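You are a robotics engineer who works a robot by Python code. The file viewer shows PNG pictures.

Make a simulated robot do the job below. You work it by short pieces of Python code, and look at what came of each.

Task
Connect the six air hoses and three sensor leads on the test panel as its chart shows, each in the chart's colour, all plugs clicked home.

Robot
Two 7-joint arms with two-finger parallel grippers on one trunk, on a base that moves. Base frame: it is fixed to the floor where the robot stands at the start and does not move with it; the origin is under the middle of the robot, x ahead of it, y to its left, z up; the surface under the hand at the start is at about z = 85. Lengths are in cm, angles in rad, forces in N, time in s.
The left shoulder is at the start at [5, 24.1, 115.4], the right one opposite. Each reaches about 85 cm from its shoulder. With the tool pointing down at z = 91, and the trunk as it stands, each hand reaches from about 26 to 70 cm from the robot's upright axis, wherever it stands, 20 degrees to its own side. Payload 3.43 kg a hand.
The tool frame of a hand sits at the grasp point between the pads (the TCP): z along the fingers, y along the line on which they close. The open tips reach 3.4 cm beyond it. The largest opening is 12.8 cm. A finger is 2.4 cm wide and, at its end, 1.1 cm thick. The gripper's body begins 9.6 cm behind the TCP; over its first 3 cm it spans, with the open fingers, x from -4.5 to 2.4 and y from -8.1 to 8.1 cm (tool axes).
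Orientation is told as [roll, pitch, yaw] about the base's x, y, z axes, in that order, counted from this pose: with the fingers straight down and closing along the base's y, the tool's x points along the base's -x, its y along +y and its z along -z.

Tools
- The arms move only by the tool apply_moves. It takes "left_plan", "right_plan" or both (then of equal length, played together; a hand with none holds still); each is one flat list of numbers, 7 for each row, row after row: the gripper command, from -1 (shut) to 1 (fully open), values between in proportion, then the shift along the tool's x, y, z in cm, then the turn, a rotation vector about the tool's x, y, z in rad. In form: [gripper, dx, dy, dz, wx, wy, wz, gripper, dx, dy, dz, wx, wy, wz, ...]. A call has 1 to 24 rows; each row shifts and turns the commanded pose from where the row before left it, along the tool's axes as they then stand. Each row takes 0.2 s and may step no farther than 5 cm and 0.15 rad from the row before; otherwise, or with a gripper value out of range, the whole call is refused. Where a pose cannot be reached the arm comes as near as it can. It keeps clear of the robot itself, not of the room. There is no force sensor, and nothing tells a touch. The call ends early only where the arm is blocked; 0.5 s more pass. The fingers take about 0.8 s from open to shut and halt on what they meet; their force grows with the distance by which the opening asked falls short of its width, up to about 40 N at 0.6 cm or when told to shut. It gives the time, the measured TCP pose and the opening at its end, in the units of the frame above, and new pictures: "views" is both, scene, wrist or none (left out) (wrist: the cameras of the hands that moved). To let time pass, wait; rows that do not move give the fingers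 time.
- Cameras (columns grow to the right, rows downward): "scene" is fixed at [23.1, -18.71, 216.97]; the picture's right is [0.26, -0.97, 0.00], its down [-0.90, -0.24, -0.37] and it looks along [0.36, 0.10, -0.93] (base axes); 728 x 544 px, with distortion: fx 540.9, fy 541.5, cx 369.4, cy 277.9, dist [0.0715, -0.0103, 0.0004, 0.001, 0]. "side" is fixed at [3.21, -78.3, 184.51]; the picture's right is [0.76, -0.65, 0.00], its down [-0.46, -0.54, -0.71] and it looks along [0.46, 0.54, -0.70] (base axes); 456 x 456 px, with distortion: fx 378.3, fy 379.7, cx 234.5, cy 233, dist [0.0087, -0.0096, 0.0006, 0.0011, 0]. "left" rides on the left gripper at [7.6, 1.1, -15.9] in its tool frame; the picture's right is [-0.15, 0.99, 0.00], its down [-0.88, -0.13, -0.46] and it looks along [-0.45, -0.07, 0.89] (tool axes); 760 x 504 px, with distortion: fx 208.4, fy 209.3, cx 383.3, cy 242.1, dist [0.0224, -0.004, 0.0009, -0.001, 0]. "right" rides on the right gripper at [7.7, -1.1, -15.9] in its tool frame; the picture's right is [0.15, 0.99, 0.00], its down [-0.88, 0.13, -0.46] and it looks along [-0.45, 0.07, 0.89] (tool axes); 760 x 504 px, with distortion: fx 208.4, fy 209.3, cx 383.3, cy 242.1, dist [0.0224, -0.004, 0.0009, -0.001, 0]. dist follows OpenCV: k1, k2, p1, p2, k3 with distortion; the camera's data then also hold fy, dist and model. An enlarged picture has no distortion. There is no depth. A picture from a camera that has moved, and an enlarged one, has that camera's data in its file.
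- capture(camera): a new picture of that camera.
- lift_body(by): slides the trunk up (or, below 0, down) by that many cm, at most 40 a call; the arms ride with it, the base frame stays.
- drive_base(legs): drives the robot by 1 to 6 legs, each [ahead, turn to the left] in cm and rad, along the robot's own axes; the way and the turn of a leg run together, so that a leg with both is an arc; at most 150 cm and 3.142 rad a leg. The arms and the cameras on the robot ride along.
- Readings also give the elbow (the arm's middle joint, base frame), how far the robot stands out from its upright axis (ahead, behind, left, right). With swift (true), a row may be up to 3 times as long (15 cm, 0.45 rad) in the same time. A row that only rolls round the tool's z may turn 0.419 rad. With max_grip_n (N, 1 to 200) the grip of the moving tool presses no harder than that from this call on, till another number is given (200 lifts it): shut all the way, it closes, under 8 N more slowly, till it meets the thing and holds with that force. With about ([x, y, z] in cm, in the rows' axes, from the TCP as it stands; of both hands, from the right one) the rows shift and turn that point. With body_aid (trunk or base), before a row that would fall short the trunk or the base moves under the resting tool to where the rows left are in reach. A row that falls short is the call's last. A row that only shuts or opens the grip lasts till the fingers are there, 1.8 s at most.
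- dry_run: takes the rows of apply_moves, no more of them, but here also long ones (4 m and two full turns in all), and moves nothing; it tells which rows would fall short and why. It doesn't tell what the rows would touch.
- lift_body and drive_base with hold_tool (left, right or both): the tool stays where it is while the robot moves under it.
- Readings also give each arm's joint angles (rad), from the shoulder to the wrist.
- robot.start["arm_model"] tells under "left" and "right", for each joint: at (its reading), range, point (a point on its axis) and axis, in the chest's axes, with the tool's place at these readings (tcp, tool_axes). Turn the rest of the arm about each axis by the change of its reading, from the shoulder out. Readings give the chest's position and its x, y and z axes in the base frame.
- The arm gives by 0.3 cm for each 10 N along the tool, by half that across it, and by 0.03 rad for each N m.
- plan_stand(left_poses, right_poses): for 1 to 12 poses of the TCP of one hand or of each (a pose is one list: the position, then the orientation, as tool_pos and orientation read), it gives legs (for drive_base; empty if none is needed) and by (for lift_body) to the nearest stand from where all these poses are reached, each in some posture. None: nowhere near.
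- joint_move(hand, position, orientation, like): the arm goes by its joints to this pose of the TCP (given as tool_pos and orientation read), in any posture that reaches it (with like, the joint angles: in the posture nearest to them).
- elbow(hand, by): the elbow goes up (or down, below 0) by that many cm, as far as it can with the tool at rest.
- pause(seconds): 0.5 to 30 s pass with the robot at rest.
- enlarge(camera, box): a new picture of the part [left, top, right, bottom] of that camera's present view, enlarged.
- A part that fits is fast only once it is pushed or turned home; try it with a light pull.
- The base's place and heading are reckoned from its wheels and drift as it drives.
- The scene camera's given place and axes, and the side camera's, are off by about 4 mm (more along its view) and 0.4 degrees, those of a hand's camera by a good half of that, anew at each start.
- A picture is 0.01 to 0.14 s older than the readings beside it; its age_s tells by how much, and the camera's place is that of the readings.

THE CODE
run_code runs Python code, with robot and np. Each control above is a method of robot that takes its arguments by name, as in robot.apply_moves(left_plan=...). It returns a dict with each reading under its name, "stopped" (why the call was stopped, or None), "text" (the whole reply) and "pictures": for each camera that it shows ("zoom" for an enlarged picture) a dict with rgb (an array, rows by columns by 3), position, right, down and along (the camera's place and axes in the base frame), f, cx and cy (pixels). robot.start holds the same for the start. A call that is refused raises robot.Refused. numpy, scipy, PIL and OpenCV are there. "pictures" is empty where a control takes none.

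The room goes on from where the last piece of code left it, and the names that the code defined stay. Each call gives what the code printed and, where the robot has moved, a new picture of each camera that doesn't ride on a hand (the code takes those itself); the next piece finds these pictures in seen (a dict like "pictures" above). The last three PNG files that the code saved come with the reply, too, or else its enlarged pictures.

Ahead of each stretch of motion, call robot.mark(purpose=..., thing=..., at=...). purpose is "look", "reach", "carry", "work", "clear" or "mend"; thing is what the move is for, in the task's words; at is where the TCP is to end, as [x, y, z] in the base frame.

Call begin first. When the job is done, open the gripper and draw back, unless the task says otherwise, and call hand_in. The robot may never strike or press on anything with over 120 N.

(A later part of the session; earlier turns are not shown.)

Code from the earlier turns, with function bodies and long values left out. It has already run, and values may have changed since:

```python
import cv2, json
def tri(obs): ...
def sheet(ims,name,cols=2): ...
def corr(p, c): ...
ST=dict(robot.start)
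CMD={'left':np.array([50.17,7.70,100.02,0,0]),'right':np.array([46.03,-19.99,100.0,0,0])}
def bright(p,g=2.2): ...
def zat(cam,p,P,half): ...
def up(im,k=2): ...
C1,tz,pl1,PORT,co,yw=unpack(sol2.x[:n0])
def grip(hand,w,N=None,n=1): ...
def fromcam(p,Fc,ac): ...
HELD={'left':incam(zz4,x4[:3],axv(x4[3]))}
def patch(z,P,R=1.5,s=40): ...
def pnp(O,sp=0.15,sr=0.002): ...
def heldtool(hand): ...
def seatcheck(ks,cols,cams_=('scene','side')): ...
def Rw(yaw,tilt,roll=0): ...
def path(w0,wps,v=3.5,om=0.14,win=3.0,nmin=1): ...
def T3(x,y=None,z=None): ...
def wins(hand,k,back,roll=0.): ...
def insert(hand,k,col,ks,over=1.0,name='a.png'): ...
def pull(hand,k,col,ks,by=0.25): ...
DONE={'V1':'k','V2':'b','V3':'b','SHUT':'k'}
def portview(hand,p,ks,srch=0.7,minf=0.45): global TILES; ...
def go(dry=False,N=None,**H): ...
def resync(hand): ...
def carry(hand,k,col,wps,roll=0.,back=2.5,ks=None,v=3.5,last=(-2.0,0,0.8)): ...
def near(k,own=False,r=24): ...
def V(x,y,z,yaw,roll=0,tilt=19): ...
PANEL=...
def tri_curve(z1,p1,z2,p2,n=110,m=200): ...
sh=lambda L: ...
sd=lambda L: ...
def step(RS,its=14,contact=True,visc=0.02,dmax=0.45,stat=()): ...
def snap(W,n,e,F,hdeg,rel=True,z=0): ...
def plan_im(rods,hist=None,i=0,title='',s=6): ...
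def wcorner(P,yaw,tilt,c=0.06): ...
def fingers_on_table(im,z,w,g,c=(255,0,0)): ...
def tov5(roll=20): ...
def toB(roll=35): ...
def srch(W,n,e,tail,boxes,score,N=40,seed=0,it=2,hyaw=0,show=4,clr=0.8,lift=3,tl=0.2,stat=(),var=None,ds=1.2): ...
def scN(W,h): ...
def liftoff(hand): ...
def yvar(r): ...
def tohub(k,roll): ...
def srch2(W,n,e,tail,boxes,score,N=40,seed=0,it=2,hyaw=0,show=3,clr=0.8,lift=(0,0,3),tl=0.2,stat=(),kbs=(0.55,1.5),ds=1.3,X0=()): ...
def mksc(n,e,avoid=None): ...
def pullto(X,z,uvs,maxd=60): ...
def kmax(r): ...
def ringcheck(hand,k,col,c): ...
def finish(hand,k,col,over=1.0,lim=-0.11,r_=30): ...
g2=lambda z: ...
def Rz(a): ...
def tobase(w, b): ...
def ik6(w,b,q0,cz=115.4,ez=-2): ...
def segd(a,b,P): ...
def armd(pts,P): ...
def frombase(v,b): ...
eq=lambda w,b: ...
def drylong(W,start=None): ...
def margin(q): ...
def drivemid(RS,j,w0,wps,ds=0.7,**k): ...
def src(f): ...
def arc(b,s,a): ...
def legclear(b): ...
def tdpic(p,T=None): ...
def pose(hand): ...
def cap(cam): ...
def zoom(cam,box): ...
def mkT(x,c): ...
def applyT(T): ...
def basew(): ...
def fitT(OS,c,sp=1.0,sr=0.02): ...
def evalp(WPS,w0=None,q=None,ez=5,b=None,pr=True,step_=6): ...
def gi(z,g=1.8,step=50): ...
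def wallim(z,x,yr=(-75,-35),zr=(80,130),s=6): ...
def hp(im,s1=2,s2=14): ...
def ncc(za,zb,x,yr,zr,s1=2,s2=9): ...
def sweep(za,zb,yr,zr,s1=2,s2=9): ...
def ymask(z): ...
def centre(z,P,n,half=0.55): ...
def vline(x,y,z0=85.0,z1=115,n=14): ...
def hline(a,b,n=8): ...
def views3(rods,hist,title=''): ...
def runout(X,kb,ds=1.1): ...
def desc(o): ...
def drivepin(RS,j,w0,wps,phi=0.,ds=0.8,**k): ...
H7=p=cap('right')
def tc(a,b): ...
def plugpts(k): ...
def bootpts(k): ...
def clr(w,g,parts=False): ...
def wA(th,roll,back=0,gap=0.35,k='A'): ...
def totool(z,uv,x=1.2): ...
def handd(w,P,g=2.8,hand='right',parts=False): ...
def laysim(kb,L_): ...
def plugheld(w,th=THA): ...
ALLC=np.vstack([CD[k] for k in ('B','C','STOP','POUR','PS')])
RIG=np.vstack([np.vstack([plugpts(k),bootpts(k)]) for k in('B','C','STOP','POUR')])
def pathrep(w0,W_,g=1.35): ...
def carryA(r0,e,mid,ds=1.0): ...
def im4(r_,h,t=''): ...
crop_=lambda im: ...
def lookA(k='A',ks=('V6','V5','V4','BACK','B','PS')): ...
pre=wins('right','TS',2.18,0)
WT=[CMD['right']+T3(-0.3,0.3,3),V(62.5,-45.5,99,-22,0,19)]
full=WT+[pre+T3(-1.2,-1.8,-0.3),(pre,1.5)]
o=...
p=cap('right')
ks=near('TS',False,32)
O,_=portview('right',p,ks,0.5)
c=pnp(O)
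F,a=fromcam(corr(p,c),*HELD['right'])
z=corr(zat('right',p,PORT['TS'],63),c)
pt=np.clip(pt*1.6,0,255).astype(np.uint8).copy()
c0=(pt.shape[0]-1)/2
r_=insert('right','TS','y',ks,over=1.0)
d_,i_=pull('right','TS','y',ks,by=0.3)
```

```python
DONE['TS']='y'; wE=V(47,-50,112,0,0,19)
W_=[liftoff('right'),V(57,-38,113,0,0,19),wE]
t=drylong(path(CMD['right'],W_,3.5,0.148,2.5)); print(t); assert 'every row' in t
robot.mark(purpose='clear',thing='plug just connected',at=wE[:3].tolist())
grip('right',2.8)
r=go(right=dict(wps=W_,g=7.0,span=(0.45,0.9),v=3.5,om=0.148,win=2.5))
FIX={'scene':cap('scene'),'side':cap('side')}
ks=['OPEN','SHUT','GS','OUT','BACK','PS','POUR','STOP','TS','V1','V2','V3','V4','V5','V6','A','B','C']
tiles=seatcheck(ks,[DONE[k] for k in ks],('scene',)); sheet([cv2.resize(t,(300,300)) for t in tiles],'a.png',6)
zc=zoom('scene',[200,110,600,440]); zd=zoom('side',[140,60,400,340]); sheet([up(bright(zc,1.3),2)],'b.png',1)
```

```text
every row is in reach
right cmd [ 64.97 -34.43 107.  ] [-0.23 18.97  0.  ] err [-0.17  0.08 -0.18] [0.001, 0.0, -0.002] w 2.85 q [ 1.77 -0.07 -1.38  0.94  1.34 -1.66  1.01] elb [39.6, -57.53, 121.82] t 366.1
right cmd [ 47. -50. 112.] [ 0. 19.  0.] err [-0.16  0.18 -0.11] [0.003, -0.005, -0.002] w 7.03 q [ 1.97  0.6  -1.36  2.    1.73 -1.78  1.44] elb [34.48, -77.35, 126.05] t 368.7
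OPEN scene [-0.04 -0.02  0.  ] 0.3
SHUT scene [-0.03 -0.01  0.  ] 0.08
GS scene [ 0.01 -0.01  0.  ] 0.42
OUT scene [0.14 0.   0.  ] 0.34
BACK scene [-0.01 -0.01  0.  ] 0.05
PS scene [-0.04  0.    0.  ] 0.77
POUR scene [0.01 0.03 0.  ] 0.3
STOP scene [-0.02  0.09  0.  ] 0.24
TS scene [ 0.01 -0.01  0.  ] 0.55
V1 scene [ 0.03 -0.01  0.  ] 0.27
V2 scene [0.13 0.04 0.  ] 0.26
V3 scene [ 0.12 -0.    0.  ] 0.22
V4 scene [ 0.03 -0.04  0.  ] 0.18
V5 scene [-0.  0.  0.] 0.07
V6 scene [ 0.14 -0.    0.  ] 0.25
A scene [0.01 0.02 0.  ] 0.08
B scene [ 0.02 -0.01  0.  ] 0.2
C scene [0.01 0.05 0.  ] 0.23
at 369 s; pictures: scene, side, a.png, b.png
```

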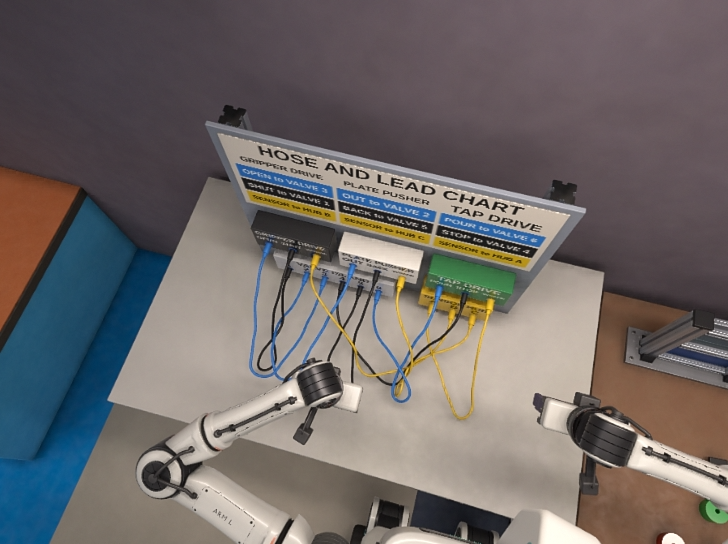

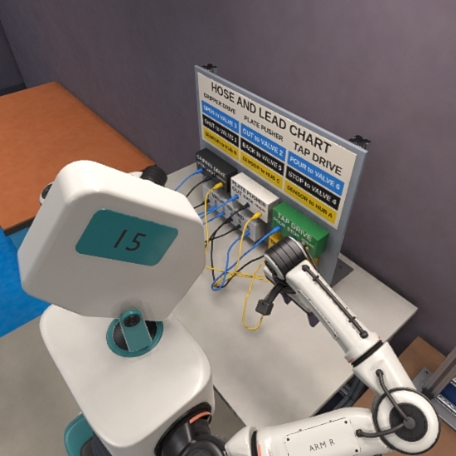

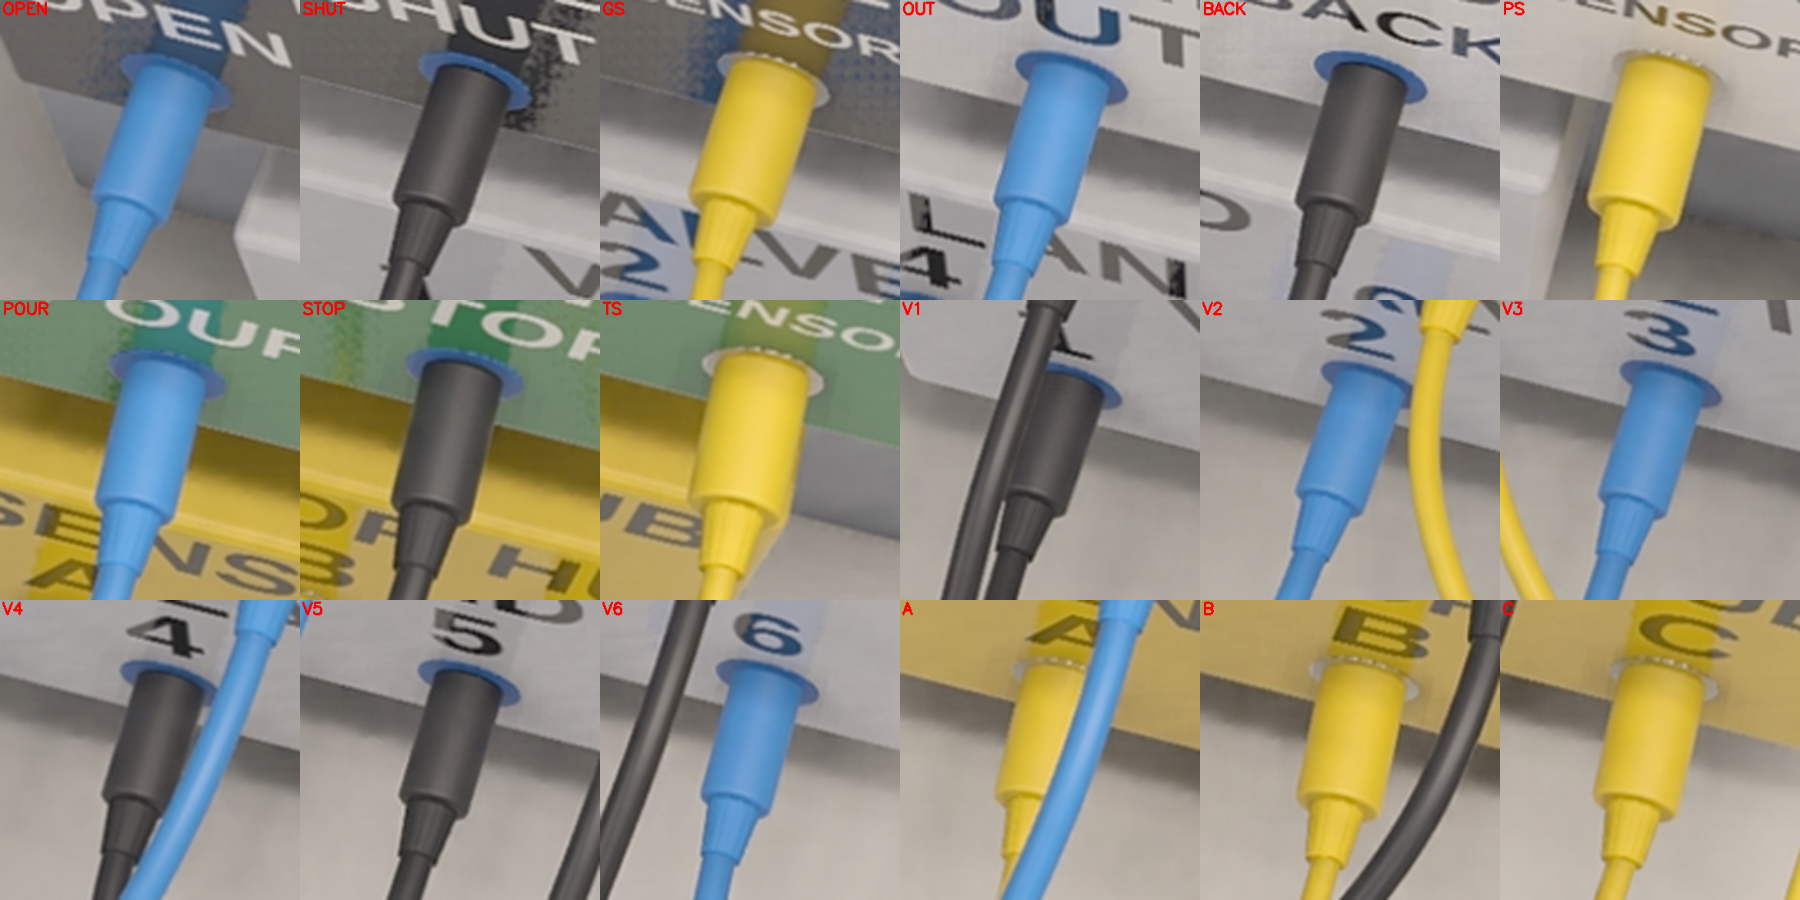

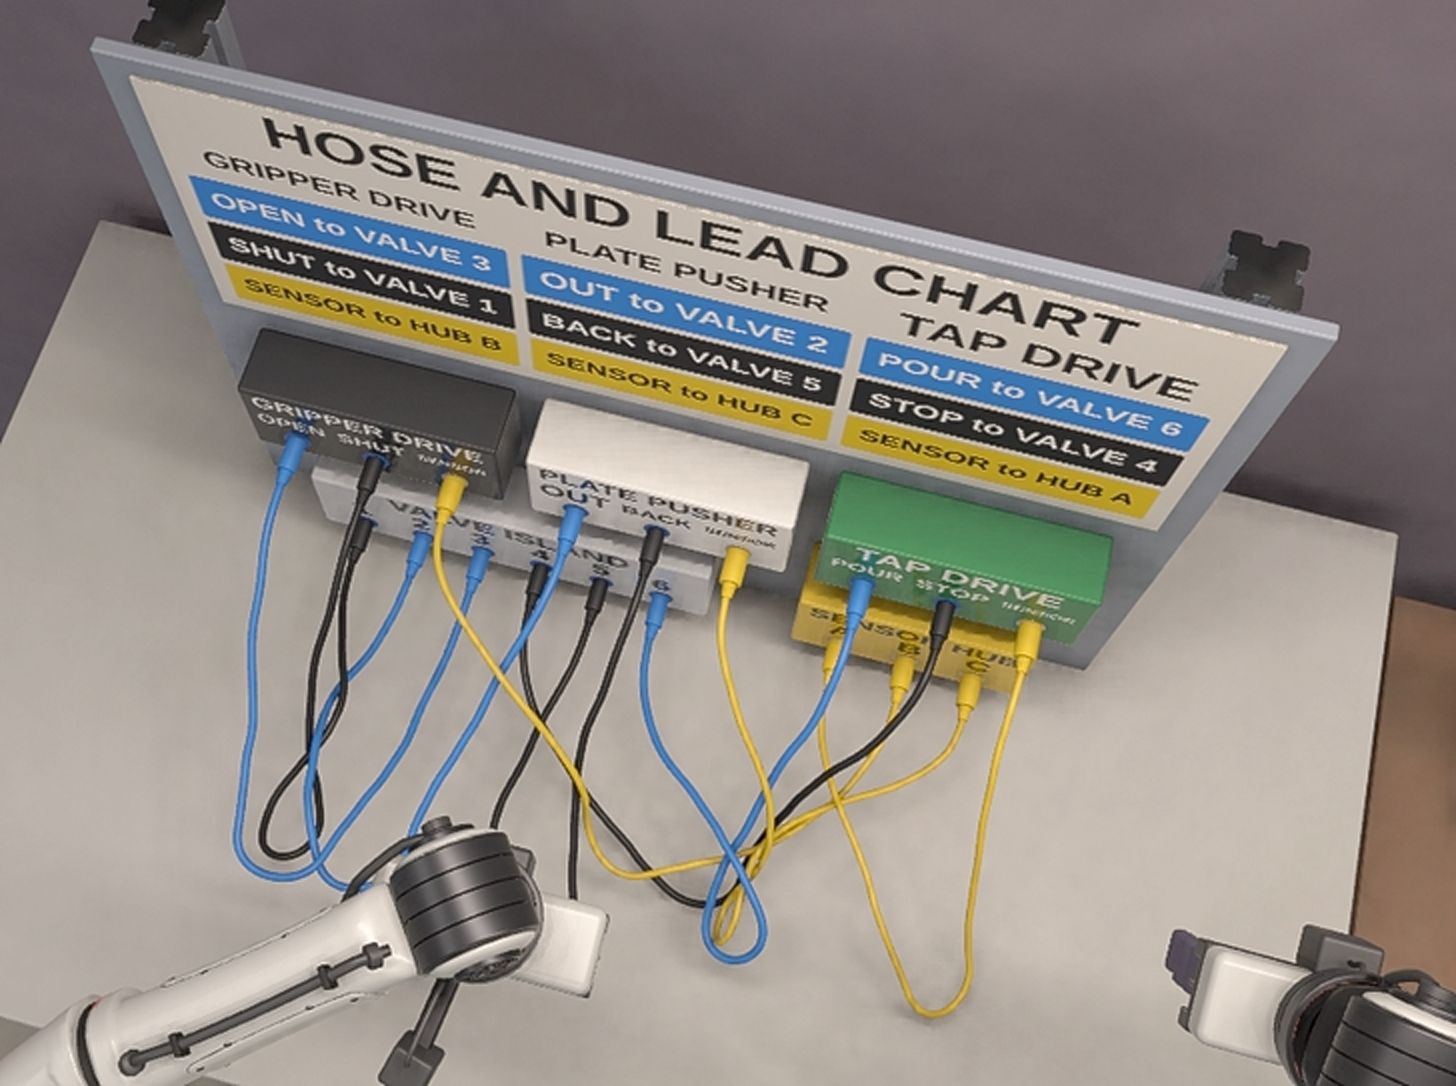

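```python
pl=cap('left'); pr_=cap('right'); resync('left')
print(tri([(pl,(386,205)),(H7,(740,211))]), pose('left')[0], ST['left_width'], ST['right_width'])
sheet([bright(pl,1.3),bright(pr_,1.3)],'a.png',2)
```

```text
(array([40.8 , -6.29, 91.07]), [array([-0.4, -0.5]), array([-0.7,  0.5])]) [ 38.39  -6.58 104.13] 3.04 7.03
at 369 s; pictures: a.png
```

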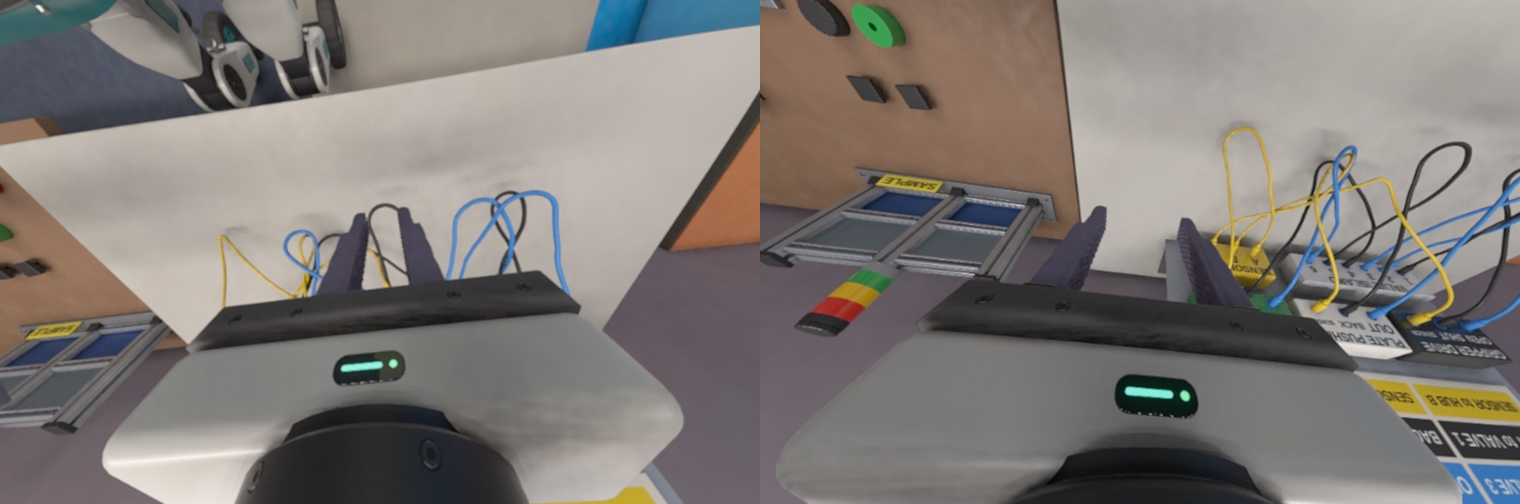

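Request:
hand_in()

```text
Handed in.
```

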